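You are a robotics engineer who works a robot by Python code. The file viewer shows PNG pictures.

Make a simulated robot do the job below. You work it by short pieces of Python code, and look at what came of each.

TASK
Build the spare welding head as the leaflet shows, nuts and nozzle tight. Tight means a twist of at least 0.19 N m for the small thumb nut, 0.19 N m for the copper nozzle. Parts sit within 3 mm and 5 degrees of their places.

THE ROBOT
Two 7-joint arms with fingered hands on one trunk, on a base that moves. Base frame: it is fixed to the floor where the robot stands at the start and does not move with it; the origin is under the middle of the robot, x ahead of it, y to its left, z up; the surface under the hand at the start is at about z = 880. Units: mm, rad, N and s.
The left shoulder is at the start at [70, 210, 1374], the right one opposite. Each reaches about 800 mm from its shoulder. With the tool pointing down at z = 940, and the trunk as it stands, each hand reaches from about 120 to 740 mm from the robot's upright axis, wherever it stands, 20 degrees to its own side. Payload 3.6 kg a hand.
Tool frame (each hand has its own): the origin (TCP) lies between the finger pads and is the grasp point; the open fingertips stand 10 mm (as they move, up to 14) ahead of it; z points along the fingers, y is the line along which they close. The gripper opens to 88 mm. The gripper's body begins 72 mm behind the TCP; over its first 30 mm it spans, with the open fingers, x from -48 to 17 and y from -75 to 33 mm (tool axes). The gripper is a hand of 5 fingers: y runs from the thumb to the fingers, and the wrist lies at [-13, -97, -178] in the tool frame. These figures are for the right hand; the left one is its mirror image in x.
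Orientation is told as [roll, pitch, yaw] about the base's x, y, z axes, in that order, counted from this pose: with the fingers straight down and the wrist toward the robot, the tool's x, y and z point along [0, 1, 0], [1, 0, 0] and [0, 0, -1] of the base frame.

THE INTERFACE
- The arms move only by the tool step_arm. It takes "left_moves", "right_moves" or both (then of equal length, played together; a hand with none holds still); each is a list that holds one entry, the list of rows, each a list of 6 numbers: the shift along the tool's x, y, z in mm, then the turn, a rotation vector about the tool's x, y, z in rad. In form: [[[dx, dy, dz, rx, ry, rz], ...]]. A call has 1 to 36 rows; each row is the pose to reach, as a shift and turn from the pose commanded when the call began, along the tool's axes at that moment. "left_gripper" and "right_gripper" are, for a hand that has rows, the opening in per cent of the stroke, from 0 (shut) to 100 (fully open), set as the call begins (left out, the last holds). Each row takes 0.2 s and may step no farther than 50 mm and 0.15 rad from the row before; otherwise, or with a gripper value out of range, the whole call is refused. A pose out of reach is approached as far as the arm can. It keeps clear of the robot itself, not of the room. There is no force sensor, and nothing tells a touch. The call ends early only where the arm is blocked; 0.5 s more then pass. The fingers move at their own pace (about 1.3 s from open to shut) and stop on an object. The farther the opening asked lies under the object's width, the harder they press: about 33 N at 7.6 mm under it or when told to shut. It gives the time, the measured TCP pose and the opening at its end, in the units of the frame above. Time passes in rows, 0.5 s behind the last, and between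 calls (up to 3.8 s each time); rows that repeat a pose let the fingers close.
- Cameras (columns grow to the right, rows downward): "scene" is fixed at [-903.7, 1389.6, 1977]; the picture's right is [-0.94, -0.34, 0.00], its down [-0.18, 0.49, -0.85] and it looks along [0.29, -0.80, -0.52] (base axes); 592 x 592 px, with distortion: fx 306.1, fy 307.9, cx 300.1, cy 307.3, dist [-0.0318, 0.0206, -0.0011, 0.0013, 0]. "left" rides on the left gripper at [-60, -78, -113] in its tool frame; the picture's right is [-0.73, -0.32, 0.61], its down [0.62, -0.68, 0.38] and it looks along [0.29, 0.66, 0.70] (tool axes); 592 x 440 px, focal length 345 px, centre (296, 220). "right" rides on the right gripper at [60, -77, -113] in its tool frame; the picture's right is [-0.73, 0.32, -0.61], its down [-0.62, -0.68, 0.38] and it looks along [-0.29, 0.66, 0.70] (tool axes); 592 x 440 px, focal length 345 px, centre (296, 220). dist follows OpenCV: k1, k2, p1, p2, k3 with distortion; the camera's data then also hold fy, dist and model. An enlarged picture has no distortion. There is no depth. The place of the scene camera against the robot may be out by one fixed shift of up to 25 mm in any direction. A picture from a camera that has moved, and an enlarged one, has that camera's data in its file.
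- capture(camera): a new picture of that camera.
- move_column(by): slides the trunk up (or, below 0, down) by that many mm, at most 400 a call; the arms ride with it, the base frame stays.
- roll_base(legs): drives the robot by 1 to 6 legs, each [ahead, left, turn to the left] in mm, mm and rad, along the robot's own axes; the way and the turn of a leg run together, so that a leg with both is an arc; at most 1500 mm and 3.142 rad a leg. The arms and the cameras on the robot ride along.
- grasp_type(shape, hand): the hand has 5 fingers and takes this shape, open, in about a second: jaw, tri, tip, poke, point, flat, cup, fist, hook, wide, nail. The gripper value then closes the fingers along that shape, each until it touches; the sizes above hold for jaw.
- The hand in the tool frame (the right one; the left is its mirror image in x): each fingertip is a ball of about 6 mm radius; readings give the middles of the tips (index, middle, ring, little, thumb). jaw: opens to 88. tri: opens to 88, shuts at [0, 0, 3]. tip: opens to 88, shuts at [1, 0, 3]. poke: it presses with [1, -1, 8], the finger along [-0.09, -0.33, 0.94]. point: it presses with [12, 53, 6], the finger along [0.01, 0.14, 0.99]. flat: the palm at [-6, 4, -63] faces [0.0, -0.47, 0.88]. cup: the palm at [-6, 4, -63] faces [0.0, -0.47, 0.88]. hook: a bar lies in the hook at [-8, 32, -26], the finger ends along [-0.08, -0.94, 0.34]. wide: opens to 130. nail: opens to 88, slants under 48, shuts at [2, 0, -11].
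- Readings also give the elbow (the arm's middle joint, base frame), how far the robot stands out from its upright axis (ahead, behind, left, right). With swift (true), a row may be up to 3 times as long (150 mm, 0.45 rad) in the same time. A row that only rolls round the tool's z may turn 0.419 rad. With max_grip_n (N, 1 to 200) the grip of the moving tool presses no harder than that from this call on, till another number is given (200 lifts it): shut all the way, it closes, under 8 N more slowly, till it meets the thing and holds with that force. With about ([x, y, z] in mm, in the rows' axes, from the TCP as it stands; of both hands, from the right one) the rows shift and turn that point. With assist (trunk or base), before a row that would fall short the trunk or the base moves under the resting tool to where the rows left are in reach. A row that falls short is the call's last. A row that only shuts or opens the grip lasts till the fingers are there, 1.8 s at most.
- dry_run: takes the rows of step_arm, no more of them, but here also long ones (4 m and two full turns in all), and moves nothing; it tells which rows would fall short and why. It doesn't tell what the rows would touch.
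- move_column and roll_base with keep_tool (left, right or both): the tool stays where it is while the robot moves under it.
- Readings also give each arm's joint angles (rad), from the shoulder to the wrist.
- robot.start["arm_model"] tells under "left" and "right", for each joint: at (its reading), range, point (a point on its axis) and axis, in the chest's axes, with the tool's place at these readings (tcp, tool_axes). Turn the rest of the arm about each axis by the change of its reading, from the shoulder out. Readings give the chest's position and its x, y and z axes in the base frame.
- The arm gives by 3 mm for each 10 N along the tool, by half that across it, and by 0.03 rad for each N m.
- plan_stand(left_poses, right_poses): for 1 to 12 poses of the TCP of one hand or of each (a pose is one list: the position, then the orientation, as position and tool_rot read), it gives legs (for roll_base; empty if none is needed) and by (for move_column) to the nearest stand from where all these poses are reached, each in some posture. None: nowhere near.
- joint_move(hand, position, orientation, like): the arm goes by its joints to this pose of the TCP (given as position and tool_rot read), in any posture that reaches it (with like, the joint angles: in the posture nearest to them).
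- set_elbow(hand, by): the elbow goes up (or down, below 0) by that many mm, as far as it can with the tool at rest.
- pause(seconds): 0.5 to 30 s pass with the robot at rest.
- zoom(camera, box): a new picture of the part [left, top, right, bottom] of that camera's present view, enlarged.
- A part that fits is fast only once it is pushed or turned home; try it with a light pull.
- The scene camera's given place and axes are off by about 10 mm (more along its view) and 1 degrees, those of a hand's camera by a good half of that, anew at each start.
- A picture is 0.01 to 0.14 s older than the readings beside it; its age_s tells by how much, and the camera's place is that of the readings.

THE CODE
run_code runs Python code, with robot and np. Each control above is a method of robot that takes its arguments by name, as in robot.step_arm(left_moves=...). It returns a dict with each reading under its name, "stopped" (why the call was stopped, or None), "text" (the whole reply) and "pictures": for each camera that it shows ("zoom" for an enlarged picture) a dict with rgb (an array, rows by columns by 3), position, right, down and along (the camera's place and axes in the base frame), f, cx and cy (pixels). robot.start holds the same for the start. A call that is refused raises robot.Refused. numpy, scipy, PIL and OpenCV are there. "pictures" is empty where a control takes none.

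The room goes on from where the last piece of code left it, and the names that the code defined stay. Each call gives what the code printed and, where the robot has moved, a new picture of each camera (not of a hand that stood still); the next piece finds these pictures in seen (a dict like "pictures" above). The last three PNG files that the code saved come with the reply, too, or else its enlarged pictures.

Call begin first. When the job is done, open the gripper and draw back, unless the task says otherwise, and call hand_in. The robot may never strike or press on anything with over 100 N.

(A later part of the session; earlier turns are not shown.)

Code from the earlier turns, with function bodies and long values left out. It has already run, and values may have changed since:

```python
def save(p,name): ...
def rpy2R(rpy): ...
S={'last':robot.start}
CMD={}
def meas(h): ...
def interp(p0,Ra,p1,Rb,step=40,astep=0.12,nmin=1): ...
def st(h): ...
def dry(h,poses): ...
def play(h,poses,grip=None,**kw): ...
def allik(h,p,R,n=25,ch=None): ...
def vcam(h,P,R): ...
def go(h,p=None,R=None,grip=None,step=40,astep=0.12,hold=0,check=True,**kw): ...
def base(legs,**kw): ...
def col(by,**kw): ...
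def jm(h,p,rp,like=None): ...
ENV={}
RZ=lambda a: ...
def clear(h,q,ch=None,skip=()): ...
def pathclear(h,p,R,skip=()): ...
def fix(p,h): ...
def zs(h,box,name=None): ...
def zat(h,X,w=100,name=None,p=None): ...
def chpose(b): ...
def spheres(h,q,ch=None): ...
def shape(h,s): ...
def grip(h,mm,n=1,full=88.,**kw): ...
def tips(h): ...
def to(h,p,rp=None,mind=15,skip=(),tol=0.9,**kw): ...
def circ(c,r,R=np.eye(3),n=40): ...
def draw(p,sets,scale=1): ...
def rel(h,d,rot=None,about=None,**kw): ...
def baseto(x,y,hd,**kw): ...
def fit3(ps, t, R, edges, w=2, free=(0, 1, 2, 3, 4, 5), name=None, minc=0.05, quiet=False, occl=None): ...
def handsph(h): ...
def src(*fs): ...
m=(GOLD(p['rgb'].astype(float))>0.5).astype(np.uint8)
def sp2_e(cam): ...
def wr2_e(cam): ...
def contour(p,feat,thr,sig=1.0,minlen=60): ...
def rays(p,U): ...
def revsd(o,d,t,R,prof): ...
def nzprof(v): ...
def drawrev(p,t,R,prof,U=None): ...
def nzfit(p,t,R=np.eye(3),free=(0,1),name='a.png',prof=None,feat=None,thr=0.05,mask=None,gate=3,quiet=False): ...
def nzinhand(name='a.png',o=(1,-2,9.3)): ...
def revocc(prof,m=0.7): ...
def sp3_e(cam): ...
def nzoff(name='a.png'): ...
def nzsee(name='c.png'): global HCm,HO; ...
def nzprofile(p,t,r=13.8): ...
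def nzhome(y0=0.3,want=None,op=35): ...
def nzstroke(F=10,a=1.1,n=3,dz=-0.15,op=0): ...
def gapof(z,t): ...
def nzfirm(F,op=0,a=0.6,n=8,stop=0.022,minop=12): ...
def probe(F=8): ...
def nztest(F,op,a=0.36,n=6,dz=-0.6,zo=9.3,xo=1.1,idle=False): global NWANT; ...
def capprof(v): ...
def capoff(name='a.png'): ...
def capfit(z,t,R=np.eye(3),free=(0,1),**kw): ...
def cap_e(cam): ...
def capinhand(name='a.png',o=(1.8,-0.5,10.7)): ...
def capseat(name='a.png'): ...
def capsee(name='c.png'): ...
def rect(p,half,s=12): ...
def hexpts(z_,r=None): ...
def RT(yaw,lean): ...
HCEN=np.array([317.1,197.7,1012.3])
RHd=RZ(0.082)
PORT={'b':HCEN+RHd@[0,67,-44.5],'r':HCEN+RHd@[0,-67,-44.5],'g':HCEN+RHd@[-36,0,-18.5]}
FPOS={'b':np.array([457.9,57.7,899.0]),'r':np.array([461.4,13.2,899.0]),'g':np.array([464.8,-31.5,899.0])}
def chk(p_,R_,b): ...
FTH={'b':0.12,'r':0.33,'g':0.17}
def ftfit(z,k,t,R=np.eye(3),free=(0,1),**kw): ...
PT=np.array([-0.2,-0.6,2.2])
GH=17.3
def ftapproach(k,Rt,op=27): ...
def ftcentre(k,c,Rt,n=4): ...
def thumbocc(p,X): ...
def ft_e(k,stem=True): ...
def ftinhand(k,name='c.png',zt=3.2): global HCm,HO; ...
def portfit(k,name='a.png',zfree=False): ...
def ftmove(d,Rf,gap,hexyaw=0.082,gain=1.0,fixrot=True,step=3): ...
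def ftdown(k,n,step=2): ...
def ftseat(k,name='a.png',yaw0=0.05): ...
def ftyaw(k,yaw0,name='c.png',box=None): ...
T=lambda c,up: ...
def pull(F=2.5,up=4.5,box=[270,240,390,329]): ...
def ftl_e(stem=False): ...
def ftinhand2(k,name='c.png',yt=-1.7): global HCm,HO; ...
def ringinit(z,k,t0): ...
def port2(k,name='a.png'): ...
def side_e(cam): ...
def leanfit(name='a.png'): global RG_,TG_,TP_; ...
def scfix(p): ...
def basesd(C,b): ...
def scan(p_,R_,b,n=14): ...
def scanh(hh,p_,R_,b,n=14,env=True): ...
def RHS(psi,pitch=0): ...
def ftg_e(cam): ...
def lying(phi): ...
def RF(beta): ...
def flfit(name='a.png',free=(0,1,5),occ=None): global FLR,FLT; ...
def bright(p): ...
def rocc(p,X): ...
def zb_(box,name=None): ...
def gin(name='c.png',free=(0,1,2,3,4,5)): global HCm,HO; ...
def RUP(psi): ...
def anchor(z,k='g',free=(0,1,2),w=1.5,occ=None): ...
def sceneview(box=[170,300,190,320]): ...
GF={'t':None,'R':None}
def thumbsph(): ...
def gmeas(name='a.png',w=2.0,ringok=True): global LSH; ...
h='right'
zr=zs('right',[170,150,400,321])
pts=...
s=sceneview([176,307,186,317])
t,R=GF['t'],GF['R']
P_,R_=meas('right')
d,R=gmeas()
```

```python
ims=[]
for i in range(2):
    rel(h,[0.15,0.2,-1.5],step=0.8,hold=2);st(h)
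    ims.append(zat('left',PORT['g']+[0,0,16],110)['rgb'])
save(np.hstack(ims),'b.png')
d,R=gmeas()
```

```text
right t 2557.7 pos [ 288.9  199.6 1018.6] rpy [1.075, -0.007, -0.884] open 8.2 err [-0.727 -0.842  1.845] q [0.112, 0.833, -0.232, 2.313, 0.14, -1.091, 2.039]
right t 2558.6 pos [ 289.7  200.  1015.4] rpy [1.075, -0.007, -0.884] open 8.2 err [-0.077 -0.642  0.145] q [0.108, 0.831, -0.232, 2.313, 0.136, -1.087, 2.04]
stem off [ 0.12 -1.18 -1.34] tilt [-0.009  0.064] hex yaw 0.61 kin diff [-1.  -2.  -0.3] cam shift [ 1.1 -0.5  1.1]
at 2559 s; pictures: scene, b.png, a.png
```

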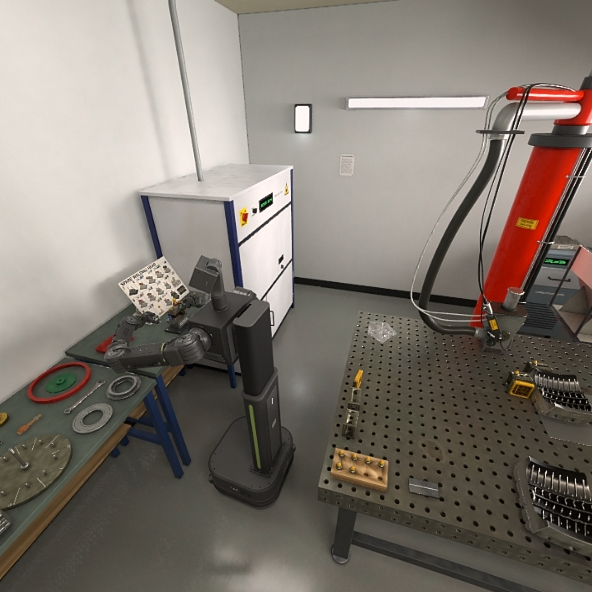

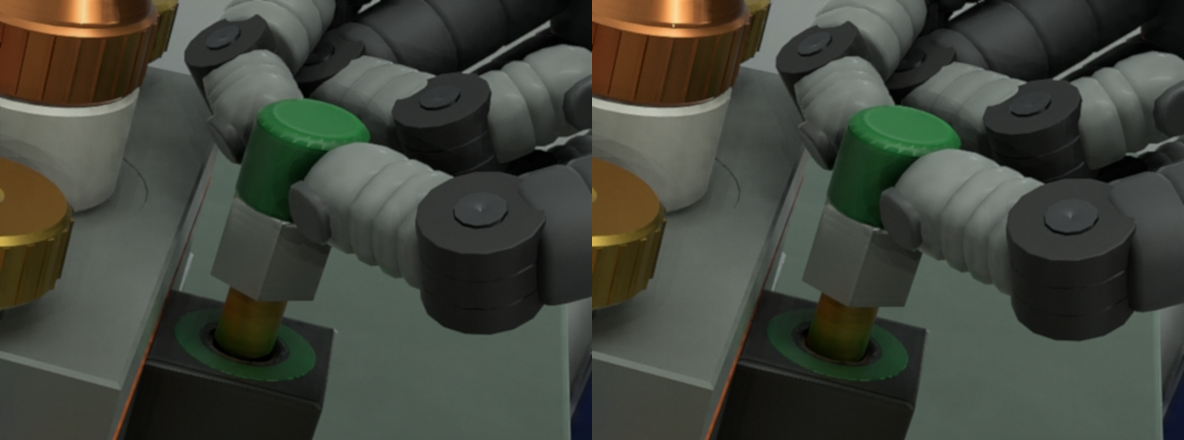

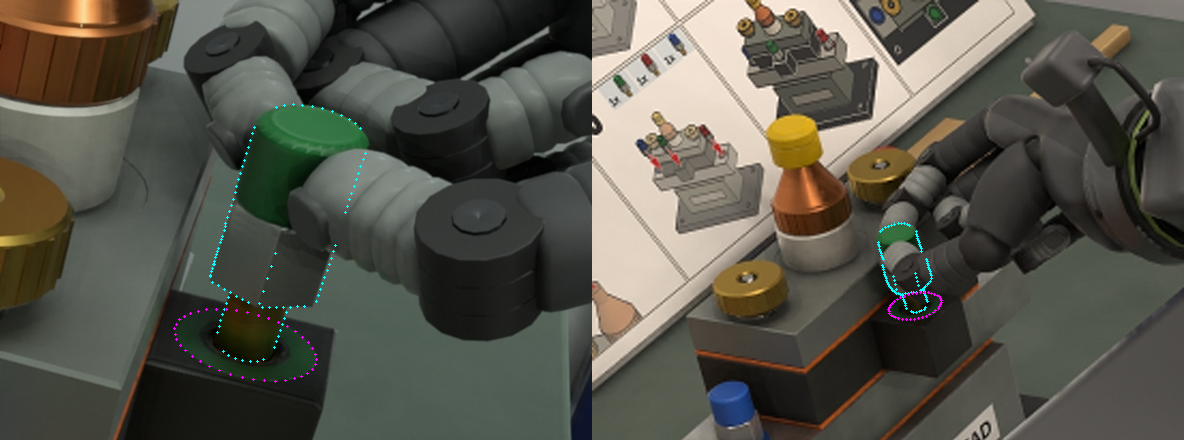

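```python
ims=[]
for i in range(2):
    rel(h,[0,0.2,-1.5],step=0.8,hold=2);st(h)
    ims.append(zat('left',PORT['g']+[0,0,16],110)['rgb'])
save(np.hstack(ims),'b.png')
```

```text
right t 2560.3 pos [ 288.7  200.2 1014.7] rpy [1.075, -0.007, -0.884] open 0.1 err [-1.077 -0.642  0.945] q [0.108, 0.838, -0.241, 2.309, 0.129, -1.084, 2.051]
right t 2561.3 pos [ 288.8  200.3 1014.6] rpy [1.075, -0.007, -0.884] open 0.1 err [-0.977 -0.742  2.345] q [0.108, 0.838, -0.243, 2.309, 0.127, -1.08, 2.053]
at 2561 s; pictures: scene, right, b.png
```

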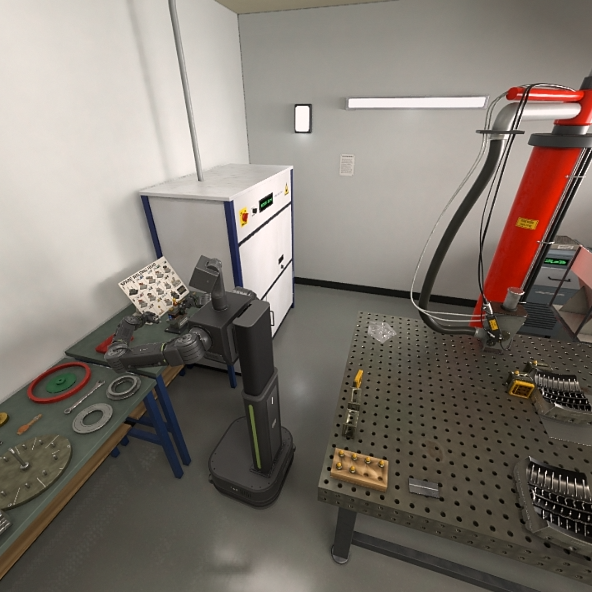

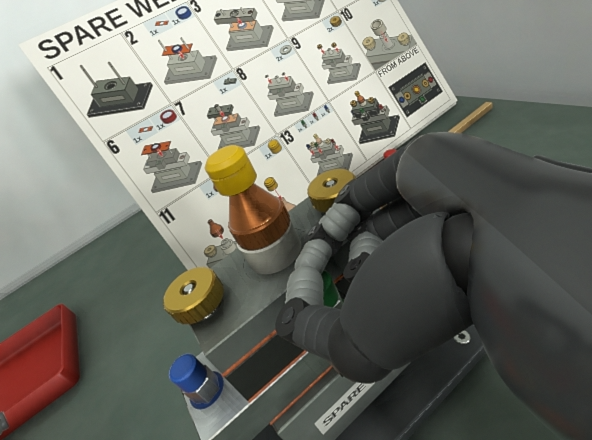

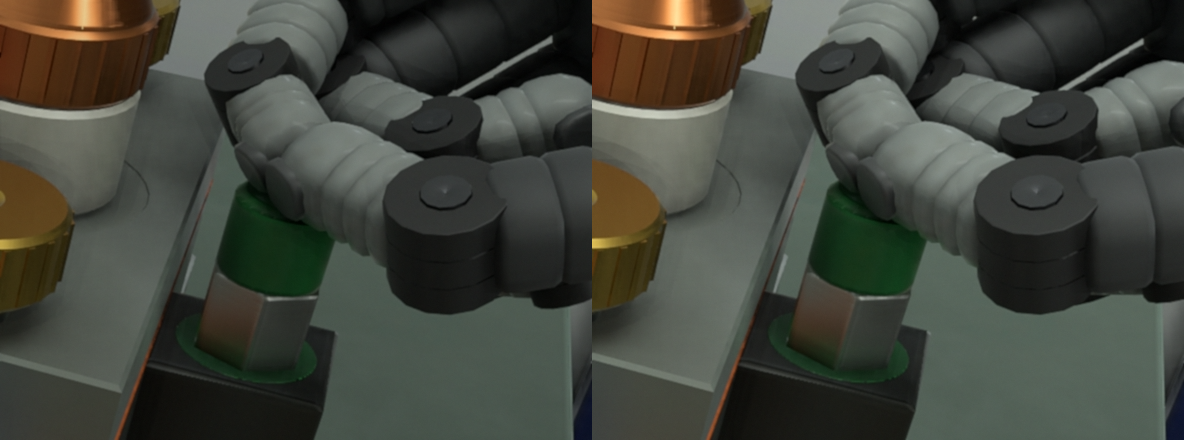

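```python
P_,R_=meas('right');print((tips('right')@R_.T+P_-PORT['g']).round(1)[[0,4]])
ims=[]
for i in range(3):
    rel(h,[0,0,-1.3],step=0.8,hold=2);st(h)
P_,R_=meas('right');print((tips('right')@R_.T+P_-PORT['g']).round(1)[[0,4]])
ims.append(zat('left',PORT['g']+[0,0,16],110)['rgb'])
rel(h,[0,0,12],step=3,hold=2);st(h)
ims.append(zat('left',PORT['g']+[0,0,16],110)['rgb'])
save(np.hstack(ims),'b.png')
```

```text
[[ 2.9 -1.3 28.6]
 [-2.3  4.8 29.9]]
right t 2562.2 pos [ 288.7  200.3 1014.3] rpy [1.077, -0.012, -0.886] open 0.1 err [-1.077 -0.742  3.345] q [0.106, 0.836, -0.243, 2.306, 0.124, -1.077, 2.053]
right t 2563.1 pos [ 289.1  198.5 1014.6] rpy [1.077, -0.012, -0.886] open 0.1 err [-0.677 -2.542  4.945] q [0.105, 0.836, -0.243, 2.306, 0.122, -1.075, 2.053]
right t 2564.0 pos [ 289.   198.6 1014.5] rpy [1.079, -0.015, -0.884] open 0.1 err [-0.777 -2.442  6.145] q [0.103, 0.836, -0.241, 2.304, 0.12, -1.072, 2.051]
[[ 3.  -3.  28.5]
 [-2.2  3.1 29.8]]
right t 2565.3 pos [ 289.6  200.3 1021.4] rpy [1.075, -0.009, -0.884] open 0.1 err [-0.177 -0.742  1.045] q [0.124, 0.838, -0.237, 2.318, 0.147, -1.101, 2.044]
at 2565 s; pictures: scene, right, b.png
```

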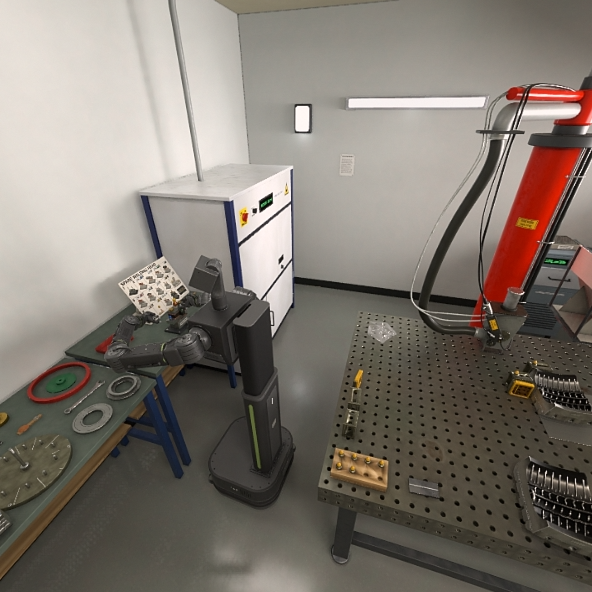

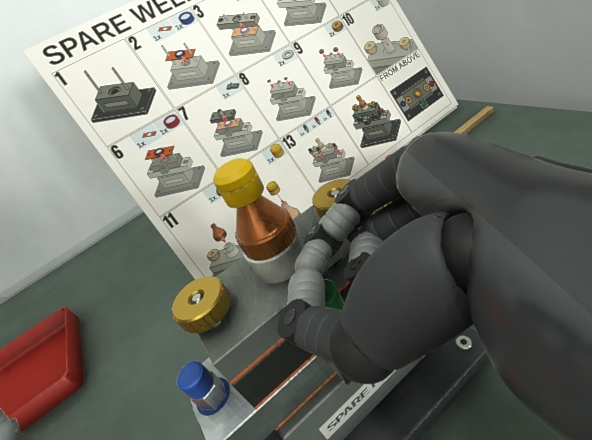

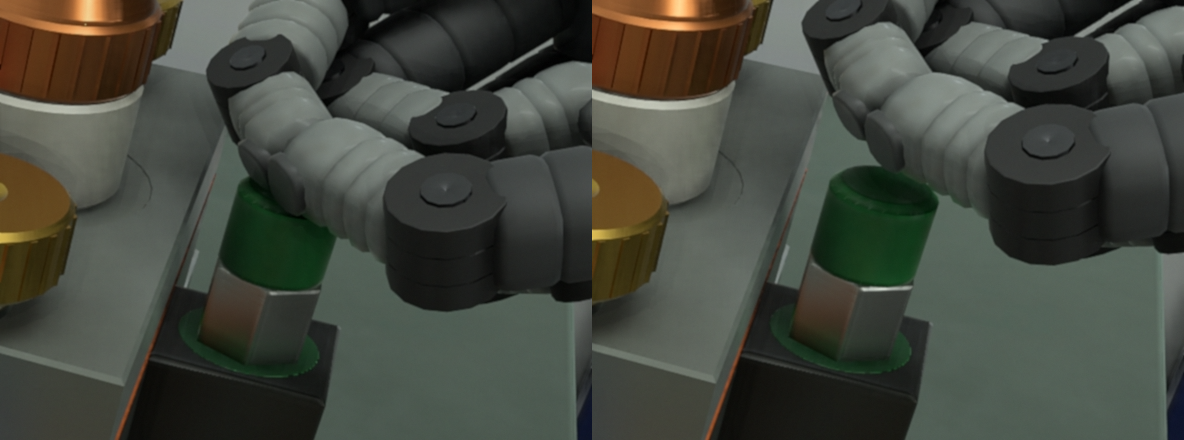

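```python
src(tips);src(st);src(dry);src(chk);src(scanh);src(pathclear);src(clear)
P_,R_=CMD[h]
Rn=RZ(-0.6)@R_
print(Rn.round(3))
mid=np.array([1.5,0,-13.0])
tp=tips('right');print(tp)
pn=PORT['g']+[0,0,42]-Rn@mid
print(pn, dry(h,interp(P_,R_,pn,Rn,20,0.08)))
```

```text
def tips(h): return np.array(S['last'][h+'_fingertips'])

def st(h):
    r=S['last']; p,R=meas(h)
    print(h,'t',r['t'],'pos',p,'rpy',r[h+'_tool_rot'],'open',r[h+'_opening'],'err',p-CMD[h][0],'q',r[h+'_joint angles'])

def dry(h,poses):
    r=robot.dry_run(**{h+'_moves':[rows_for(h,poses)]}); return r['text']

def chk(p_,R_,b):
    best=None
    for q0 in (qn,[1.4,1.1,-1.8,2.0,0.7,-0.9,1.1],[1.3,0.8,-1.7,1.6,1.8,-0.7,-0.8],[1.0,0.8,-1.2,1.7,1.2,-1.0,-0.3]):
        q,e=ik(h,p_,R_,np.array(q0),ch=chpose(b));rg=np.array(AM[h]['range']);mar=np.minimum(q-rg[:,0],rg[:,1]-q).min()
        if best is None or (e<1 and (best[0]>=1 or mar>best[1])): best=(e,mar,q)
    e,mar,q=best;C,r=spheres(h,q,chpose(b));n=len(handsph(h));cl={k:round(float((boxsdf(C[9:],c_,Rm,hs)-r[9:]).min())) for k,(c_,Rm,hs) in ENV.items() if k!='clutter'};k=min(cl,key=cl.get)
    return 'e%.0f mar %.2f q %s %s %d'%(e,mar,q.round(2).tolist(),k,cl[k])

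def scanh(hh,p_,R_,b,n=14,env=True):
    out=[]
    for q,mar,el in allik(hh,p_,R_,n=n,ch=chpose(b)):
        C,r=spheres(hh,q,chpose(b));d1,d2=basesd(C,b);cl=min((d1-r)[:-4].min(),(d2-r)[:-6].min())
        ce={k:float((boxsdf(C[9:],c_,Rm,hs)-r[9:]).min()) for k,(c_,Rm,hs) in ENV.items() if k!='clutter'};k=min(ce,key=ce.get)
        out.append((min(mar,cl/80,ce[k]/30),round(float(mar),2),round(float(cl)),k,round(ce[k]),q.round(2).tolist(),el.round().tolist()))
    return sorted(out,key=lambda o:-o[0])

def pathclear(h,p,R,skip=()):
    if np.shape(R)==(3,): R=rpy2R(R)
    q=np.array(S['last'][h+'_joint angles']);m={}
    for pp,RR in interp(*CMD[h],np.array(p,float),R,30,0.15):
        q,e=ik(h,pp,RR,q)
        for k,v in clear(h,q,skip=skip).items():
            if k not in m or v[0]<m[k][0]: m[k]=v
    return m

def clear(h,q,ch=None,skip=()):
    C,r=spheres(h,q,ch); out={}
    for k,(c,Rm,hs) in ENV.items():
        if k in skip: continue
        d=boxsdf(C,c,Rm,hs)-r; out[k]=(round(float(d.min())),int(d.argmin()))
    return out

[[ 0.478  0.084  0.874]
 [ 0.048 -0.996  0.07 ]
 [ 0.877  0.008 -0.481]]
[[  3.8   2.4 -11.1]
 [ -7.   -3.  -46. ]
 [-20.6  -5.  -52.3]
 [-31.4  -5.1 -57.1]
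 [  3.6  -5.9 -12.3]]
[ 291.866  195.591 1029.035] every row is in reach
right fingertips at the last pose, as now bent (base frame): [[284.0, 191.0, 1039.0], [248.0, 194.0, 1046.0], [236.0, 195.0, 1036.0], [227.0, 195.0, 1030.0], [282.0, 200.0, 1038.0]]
at 2565 s; pictures: scene
```

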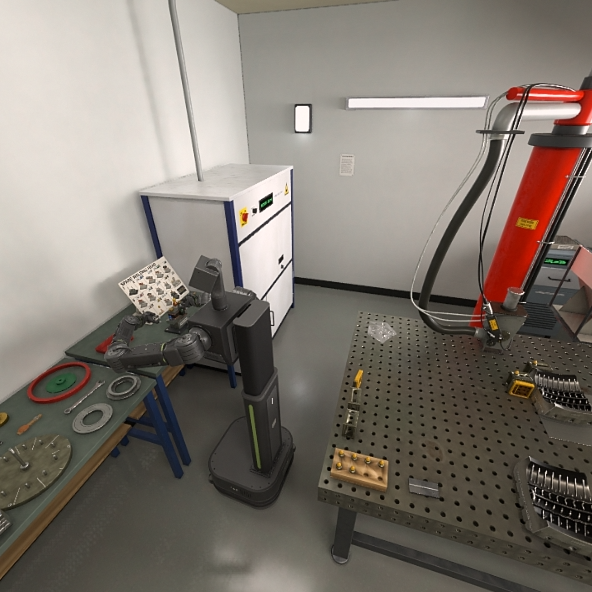

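```python
rel(h,[0,0,8],step=4)
go(h,pn+[0,0,2],Rn,step=15,astep=0.07,hold=1)
grip(h,20,n=3,max_grip_n=4)
st(h);P_,R_=meas('right');tp=tips('right');print(tp[[0,4]]);print((tp@R_.T+P_-PORT['g']).round(1))
a=zat('left',PORT['g']+[0,0,22],130)['rgb'];b=zat('right',PORT['g']+[0,0,22],160)['rgb']
save(np.hstack([a,b]),'b.png')
```

```text
right t 2570.4 pos [ 292.7  194.6 1032.9] rpy [1.069, -0.007, -1.483] open 19.4 err [ 0.834 -0.991  1.865] q [0.18, -0.065, -0.143, 2.265, -0.735, -1.421, 1.693]
[[  2.   16.4 -11.4]
 [  1.9 -16.4 -11.2]]
[[  3.9 -17.2  45.7]
 [-26.9  -0.2  51.1]
 [-38.6   1.4  42.3]
 [-49.1   1.4  36. ]
 [  1.2  15.5  45.2]]
at 2570 s; pictures: scene, right, b.png
```

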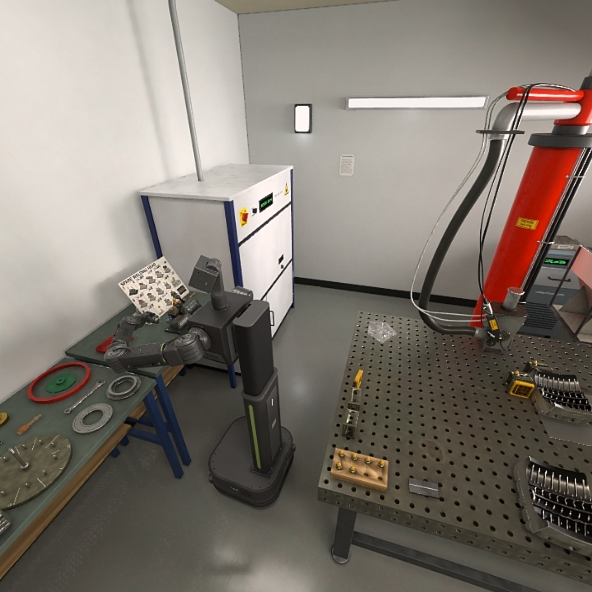

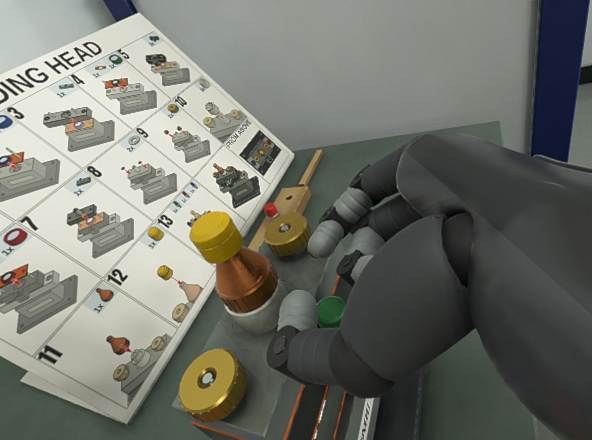

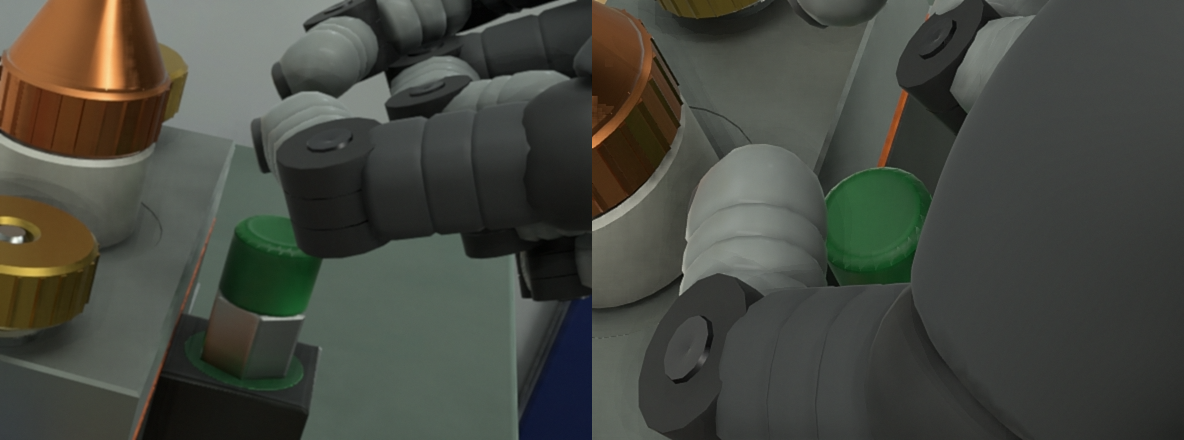

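```python
rel(h,[-3.2,0.6,-14],step=5,hold=1);st(h)
rel(h,[0,0,-12],step=3,hold=2);st(h)
P_,R_=meas('right');tp=tips('right');print((tp@R_.T+P_-PORT['g']).round(1)[[0,4]])
a=zat('left',PORT['g']+[0,0,16],110)['rgb'];b=zat('right',PORT['g']+[0,0,20],130)['rgb']
save(np.hstack([a,b]),'b.png')
```

```text
right t 2571.4 pos [ 287.   194.5 1018.6] rpy [1.072, -0.008, -1.483] open 19.4 err [-1.666 -1.691  1.565] q [0.14, -0.028, -0.164, 2.264, -0.733, -1.407, 1.751]
right t 2572.7 pos [ 288.7  194.3 1007. ] rpy [1.072, -0.006, -1.483] open 19.4 err [ 0.034 -1.891  1.965] q [0.113, -0.014, -0.171, 2.241, -0.737, -1.381, 1.792]
[[ -0.1 -17.5  19.7]
 [ -2.9  15.1  19.3]]
at 2573 s; pictures: scene, right, b.png
```

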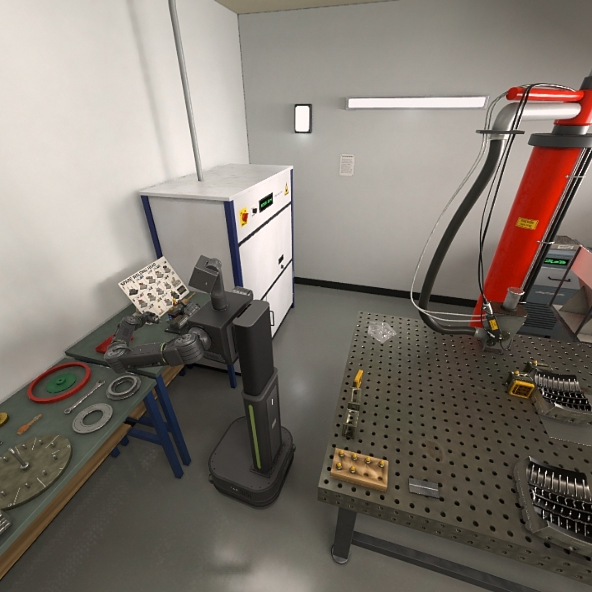

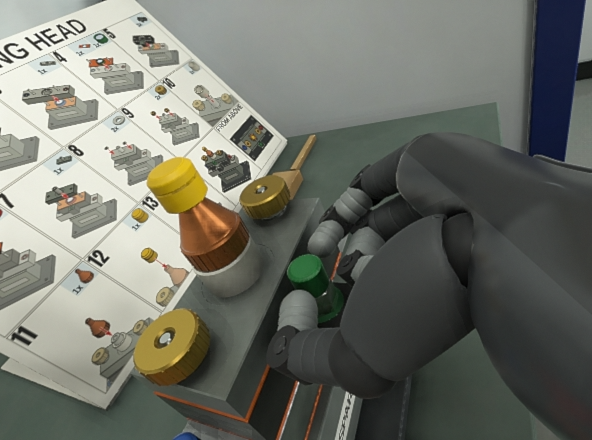

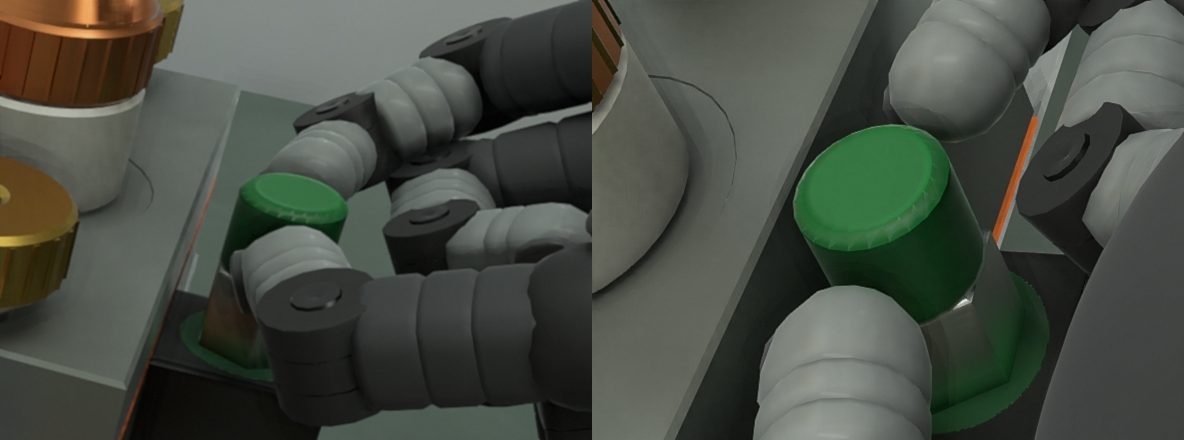

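```python
rel(h,[0.8,0.8,-2],step=2,hold=1)
play(h,[CMD[h]]*5,grip=0,max_grip_n=2.5);st(h)
a=zat('left',PORT['g']+[0,0,16],110)['rgb']
for i in range(3):
    rel(h,[0,0,1.7],step=1);P_,R_=meas('right');print((tips(h)@R_.T+P_-PORT['g']).round(1)[[0,4]].tolist(),S['last']['right_opening'])
b=zat('left',PORT['g']+[0,0,16],110)['rgb']
save(np.hstack([a,b]),'b.png')
```

```text
right t 2575.1 pos [ 289.6  195.3 1003.6] rpy [1.072, -0.006, -1.483] open 11.0 err [ 0.134 -1.691  0.565] q [0.11, -0.014, -0.171, 2.236, -0.738, -1.374, 1.798]
[[1.1, -10.4, 16.3], [-2.9, 13.2, 17.3]] 10.9
[[1.7, -10.4, 18.9], [-2.3, 13.2, 19.9]] 11.0
[[3.8, -10.9, 22.5], [-1.5, 13.2, 22.2]] 11.1
at 2577 s; pictures: scene, right, b.png
```

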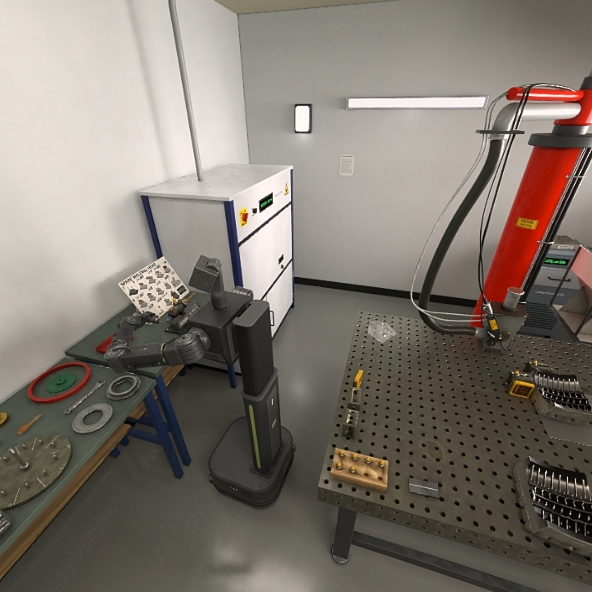

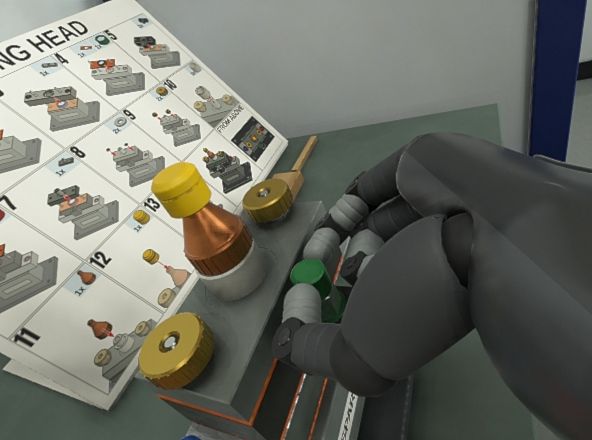

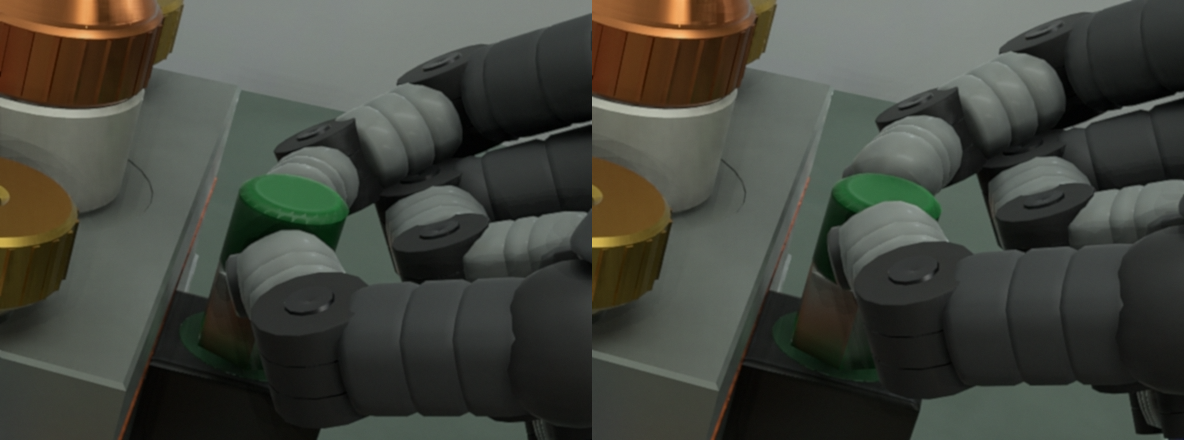

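```python
grip(h,22,n=3,max_grip_n=4)
rel(h,[-3,0,20],step=7);rel(h,[-40,0,40],step=20,hold=1);st(h)
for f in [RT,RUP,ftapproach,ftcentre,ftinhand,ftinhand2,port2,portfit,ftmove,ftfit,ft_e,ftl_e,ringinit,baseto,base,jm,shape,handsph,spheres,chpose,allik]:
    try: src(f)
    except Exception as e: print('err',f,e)
print(FPOS,FTH,PT,GH)
```

```text
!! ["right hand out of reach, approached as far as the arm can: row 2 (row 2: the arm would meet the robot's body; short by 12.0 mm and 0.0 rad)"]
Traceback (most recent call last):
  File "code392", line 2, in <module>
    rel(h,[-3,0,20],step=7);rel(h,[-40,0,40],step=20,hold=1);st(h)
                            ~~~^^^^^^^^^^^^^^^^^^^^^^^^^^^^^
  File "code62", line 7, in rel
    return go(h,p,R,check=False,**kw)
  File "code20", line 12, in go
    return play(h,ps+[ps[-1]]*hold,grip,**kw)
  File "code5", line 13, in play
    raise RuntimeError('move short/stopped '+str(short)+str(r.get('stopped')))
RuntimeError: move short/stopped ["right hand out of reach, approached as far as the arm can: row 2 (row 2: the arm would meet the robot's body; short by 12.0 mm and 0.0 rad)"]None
at 2581 s; pictures: scene, right
```

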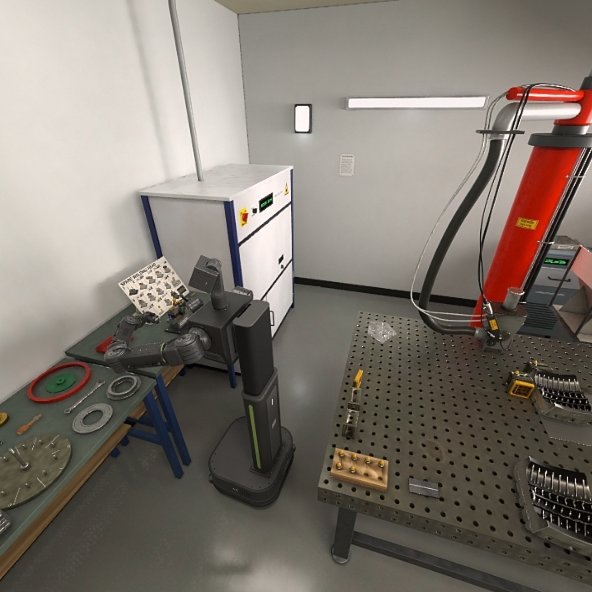

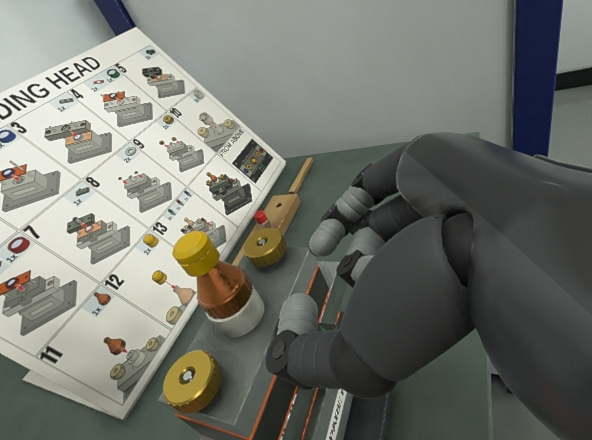

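```python
st('right');st('left')
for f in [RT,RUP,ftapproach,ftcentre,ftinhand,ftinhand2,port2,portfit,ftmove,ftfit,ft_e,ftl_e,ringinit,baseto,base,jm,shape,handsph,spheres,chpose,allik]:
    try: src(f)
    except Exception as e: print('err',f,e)
print(FPOS,FTH,PT,GH)
```

```text
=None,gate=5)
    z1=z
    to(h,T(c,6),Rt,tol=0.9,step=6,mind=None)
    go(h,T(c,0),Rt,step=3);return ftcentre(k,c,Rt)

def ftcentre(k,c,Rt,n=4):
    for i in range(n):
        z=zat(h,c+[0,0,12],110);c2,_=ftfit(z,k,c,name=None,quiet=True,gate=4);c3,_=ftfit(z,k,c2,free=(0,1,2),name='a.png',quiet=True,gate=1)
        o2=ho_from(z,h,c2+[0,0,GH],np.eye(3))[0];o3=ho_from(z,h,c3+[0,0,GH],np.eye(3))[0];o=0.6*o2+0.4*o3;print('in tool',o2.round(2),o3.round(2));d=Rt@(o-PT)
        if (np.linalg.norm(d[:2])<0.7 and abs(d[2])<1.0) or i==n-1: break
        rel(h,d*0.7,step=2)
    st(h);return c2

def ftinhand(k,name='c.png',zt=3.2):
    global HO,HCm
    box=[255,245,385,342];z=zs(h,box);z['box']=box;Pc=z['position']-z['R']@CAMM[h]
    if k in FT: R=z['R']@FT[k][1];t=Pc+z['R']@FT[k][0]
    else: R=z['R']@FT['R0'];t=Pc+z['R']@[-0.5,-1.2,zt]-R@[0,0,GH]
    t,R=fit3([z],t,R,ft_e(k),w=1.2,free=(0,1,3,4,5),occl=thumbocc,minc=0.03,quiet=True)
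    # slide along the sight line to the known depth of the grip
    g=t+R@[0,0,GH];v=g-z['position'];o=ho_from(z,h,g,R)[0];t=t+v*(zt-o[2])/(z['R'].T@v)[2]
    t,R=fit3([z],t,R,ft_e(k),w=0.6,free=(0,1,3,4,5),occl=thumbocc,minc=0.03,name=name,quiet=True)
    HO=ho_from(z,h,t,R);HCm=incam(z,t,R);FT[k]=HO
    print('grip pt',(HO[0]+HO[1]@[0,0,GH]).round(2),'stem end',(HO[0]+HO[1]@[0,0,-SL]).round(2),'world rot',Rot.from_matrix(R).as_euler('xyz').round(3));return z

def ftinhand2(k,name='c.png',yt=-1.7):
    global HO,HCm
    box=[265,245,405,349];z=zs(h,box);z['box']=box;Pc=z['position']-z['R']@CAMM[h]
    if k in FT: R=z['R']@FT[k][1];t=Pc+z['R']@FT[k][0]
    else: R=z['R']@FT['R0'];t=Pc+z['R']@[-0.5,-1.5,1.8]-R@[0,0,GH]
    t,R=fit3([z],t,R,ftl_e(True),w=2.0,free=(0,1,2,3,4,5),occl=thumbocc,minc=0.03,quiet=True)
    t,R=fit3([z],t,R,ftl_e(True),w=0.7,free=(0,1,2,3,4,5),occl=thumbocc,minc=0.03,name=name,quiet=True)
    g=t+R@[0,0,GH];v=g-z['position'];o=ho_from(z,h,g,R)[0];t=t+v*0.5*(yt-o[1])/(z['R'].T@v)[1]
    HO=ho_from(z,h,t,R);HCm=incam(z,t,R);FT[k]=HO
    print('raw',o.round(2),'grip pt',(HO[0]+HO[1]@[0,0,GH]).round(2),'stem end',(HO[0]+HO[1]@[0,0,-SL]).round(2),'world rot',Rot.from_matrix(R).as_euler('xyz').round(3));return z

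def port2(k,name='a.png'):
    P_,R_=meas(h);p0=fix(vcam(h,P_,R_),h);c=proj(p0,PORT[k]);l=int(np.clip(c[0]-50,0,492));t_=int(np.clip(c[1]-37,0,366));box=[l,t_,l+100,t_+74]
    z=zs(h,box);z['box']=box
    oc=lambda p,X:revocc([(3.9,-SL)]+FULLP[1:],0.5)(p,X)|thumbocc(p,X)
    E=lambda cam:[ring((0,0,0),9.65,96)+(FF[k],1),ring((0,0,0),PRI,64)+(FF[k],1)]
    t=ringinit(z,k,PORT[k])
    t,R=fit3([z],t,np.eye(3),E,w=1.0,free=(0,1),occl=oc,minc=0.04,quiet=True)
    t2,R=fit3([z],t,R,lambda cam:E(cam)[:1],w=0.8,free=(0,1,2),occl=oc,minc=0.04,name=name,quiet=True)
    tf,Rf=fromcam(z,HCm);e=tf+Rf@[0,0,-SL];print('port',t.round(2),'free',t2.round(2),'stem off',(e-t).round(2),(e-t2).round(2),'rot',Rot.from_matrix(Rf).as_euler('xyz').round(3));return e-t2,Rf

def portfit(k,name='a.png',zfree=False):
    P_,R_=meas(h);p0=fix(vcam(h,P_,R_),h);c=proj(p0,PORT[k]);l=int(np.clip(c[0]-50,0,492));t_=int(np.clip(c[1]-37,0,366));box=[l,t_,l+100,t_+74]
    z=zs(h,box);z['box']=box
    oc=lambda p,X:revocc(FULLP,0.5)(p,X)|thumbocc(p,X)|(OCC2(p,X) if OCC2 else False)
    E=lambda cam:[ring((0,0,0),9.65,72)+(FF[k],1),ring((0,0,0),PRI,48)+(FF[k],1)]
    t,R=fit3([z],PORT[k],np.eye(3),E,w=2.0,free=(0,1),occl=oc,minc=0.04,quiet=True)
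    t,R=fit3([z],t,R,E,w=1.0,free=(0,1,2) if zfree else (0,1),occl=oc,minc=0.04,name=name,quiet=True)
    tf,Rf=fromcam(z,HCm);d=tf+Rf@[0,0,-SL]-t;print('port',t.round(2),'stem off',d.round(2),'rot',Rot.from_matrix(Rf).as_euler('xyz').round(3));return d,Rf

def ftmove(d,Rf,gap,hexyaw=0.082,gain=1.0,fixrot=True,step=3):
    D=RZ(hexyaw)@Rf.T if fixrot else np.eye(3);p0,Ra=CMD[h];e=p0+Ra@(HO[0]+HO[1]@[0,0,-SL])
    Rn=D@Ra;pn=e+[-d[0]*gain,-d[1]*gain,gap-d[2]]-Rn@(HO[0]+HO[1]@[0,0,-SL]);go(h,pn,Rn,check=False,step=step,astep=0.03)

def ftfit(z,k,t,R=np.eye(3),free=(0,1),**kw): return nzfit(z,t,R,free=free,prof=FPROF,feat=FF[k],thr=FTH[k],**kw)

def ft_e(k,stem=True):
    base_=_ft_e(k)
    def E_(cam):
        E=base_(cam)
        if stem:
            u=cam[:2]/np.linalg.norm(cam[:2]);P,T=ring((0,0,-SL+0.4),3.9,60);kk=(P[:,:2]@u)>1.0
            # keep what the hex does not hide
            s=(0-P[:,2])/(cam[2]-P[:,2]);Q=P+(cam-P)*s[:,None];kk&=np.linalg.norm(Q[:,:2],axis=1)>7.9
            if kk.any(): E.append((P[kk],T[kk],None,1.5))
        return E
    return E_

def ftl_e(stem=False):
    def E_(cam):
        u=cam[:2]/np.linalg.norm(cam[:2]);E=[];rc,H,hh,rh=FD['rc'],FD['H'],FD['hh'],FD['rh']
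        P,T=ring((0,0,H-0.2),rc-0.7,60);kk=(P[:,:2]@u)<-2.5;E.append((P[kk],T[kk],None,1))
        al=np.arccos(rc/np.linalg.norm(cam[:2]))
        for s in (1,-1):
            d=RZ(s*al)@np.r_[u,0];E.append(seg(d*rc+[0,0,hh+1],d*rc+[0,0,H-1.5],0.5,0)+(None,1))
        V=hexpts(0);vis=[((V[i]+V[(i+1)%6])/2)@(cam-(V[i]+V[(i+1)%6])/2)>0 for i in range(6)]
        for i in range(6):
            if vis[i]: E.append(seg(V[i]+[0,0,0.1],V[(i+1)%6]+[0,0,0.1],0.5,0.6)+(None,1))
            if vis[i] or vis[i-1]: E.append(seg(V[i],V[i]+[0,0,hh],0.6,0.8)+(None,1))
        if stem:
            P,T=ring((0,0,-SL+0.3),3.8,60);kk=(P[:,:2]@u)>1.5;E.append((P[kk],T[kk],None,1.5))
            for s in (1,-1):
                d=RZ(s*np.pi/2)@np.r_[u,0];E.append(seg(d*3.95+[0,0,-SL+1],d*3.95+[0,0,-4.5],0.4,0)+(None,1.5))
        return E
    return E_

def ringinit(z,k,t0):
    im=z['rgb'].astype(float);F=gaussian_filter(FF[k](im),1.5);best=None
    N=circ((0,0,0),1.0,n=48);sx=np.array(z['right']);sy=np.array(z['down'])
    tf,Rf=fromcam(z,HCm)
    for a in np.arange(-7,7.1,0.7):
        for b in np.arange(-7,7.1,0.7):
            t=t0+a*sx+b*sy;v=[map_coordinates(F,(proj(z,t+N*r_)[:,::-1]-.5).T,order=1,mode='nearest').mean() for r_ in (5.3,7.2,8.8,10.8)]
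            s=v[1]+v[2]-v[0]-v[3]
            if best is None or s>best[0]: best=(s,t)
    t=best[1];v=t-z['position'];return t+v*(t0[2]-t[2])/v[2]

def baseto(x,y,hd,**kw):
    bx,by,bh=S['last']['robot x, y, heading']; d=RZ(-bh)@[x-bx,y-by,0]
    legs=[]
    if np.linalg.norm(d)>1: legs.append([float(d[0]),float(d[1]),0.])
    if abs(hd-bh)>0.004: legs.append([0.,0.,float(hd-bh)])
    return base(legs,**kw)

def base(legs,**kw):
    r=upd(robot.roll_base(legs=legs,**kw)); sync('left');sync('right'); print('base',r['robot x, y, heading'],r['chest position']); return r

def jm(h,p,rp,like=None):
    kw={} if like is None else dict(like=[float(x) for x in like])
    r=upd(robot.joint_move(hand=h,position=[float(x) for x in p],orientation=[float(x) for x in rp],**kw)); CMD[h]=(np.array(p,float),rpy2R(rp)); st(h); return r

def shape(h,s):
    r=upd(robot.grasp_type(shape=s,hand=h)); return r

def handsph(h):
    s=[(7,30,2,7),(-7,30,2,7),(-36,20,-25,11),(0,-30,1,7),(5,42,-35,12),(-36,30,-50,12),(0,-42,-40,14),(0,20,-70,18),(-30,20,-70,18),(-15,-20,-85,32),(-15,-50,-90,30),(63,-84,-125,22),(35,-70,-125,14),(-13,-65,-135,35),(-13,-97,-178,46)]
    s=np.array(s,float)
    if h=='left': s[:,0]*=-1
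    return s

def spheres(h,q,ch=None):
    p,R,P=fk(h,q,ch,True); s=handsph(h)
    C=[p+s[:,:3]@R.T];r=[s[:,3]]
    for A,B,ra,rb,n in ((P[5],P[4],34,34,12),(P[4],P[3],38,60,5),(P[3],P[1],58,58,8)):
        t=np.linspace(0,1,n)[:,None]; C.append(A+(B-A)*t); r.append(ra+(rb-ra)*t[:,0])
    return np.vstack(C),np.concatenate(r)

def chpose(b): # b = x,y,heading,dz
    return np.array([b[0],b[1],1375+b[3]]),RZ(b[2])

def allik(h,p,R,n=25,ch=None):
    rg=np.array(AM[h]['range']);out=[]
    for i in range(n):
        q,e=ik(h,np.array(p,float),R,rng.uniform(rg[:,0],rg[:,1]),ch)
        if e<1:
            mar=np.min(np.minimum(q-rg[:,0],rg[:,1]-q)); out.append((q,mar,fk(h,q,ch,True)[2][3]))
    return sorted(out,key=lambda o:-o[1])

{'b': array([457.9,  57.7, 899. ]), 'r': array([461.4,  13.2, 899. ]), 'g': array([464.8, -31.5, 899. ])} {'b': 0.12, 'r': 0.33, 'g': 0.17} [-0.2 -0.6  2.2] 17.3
at 2581 s; pictures: none, as the robot has not moved
```

```python
st('right');st('left')
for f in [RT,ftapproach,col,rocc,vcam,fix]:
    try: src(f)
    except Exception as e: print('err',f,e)
print(S['last']['chest position'],S['last']['robot x, y, heading'])
print({k:(np.round(v[0]).tolist(),np.round(v[2]).tolist()) for k,v in ENV.items()})
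def RR(yaw,lean,pitch=0): return rpy2R([lean,pitch,yaw])
print(RR(0.08,0.3).round(3))
for b in [(-200,300,0,-100),(-140,300,0,-100),(-140,380,0,-100),(-200,380,0,-100),(-100,300,0,-100),(-140,300,0,-30),(-140,380,0,-170),(-140,380,0,-30)]:
    print(b)
    for p_ in ([461.4,13.2,917],[322.6,131,990],[340,110,1120]):
        o=scanh('right',p_,RR(0.08,0.25),b,n=10);print('   ',[x[1:] for x in o[:1]])
```

```text
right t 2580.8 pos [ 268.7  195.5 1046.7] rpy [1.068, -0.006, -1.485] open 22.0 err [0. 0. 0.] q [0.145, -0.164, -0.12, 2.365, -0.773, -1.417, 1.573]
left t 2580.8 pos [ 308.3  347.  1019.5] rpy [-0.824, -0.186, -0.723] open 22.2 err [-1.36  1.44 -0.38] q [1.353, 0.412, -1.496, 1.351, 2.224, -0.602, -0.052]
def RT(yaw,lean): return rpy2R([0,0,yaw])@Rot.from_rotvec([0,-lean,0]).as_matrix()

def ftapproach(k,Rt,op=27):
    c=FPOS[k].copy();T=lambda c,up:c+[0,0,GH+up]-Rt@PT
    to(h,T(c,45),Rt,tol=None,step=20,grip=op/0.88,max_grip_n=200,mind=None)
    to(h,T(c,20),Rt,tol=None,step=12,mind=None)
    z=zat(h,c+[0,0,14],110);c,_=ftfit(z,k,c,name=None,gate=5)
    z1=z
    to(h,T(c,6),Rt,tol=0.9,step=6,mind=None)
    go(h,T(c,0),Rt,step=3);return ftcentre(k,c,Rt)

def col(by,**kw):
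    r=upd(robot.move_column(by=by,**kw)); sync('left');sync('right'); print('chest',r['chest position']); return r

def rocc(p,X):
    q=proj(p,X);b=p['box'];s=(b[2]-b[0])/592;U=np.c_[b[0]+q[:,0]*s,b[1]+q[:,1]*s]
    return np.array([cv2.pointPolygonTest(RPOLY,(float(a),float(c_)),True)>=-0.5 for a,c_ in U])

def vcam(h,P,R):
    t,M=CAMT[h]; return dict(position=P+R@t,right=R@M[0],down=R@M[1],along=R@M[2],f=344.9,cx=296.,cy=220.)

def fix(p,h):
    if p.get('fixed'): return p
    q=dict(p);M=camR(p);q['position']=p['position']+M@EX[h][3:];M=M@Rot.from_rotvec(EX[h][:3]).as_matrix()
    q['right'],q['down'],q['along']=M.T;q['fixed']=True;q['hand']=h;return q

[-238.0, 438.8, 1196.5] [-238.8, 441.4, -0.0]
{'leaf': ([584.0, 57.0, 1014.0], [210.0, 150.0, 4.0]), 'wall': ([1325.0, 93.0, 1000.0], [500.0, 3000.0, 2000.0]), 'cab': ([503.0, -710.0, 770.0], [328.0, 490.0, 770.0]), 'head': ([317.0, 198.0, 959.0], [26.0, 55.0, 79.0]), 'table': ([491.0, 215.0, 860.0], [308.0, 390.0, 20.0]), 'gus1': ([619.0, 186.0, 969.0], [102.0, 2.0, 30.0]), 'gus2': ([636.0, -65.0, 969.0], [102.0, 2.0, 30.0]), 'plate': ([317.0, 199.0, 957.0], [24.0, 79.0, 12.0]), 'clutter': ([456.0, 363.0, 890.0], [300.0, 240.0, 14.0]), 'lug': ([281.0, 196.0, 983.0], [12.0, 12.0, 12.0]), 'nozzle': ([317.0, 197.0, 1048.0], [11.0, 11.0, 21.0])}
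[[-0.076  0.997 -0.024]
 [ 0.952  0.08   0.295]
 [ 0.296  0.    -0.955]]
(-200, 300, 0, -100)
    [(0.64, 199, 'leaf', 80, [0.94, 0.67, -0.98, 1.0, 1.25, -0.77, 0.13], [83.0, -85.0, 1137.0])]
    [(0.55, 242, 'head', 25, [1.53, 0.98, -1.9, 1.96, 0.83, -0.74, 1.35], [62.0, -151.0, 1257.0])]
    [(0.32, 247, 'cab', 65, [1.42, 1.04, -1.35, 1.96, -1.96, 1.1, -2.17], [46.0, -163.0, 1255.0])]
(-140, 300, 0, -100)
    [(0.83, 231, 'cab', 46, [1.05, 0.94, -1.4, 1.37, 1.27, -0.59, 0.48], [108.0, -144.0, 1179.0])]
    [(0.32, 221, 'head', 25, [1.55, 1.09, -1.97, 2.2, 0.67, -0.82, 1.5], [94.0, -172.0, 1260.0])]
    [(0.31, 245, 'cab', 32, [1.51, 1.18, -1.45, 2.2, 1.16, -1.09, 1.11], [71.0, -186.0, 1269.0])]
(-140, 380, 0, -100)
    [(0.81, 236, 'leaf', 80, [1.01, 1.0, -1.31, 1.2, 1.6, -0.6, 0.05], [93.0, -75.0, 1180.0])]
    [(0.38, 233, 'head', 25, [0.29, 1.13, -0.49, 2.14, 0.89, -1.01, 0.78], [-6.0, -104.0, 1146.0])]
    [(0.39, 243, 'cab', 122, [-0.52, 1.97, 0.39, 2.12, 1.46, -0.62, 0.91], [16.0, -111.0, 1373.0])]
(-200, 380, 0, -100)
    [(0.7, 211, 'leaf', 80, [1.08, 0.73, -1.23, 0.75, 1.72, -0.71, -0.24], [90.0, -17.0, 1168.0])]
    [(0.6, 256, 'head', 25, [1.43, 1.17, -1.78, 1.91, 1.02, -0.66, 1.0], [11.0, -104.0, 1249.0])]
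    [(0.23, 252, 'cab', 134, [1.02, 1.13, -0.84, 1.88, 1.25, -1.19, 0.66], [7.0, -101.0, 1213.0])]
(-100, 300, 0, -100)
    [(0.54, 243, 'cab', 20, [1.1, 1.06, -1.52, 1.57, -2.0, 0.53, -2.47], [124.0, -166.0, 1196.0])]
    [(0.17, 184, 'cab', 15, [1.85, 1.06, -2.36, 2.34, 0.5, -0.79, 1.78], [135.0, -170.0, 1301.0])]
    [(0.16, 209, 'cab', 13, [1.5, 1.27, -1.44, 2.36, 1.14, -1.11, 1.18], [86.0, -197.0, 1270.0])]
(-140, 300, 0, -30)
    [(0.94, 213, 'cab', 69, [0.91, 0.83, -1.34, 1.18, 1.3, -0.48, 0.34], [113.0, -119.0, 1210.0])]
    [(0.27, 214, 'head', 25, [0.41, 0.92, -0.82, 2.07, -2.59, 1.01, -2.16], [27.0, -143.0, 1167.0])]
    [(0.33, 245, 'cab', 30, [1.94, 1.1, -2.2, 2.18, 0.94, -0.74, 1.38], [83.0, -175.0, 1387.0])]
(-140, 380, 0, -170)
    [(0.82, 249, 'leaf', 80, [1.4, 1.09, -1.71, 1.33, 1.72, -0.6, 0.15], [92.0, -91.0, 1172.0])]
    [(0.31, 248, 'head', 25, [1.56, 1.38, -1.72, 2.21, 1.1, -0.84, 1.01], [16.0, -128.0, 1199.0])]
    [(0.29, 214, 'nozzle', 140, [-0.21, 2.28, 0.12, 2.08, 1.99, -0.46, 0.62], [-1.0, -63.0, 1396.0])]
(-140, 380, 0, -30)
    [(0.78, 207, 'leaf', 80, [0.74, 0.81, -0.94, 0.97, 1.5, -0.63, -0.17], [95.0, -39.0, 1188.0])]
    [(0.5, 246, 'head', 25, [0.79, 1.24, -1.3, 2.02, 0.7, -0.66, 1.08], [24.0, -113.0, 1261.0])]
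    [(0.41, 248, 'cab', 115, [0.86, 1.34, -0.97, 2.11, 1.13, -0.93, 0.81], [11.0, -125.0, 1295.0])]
at 2581 s; pictures: none, as the robot has not moved
```

```python
to('left',[290,500,1100],tol=None,step=30,mind=20)
to('right',[265,180,1095],RZ(0.5)@CMD['right'][1],tol=None,step=15,astep=0.08,mind=None)
m=pathclear('right',[270,70,1130],RR(0.3,0.4));print(m)
print(dry('right',interp(*CMD['right'],np.array([270,70,1130.]),RR(0.3,0.4),30,0.1)))
```

```text
left t 2583.4 pos [ 289.1  501.2 1100.8] rpy [-0.824, -0.186, -0.723] open 22.2 err [-0.9  1.2  0.8] q [1.426, 0.827, -1.368, 1.581, 2.34, -0.85, -0.075]
Traceback (most recent call last):
  File "code395", line 2, in <module>
    to('right',[265,180,1095],RZ(0.5)@CMD['right'][1],tol=None,step=15,astep=0.08,mind=None)
    ~~^^^^^^^^^^^^^^^^^^^^^^^^^^^^^^^^^^^^^^^^^^^^^^^^^^^^^^^^^^^^^^^^^^^^^^^^^^^^^^^^^^^^^^
  File "code42", line 16, in to
    go(h,p,R,**kw)
    ~~^^^^^^^^^^^^
  File "code20", line 11, in go
    if 'every row' not in t: raise RuntimeError('dry: '+t)
                             ^^^^^^^^^^^^^^^^^^^^^^^^^^^^^
RuntimeError: dry: right hand would fall short: row 4, 5, 6, 7 (row 4: the arm would meet the robot's body; short by 9.0 mm and 0.087 rad; another posture of the arm reaches the last pose; with assist the robot looks for a place from which the rows are in reach)
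right fingertips at the last pose, as now bent (base frame): [[267.0, 162.0, 1102.0], [230.0, 162.0, 1108.0], [218.0, 158.0, 1099.0], [210.0, 153.0, 1094.0], [246.0, 190.0, 1103.0]]
at 2583 s; pictures: scene, left
```

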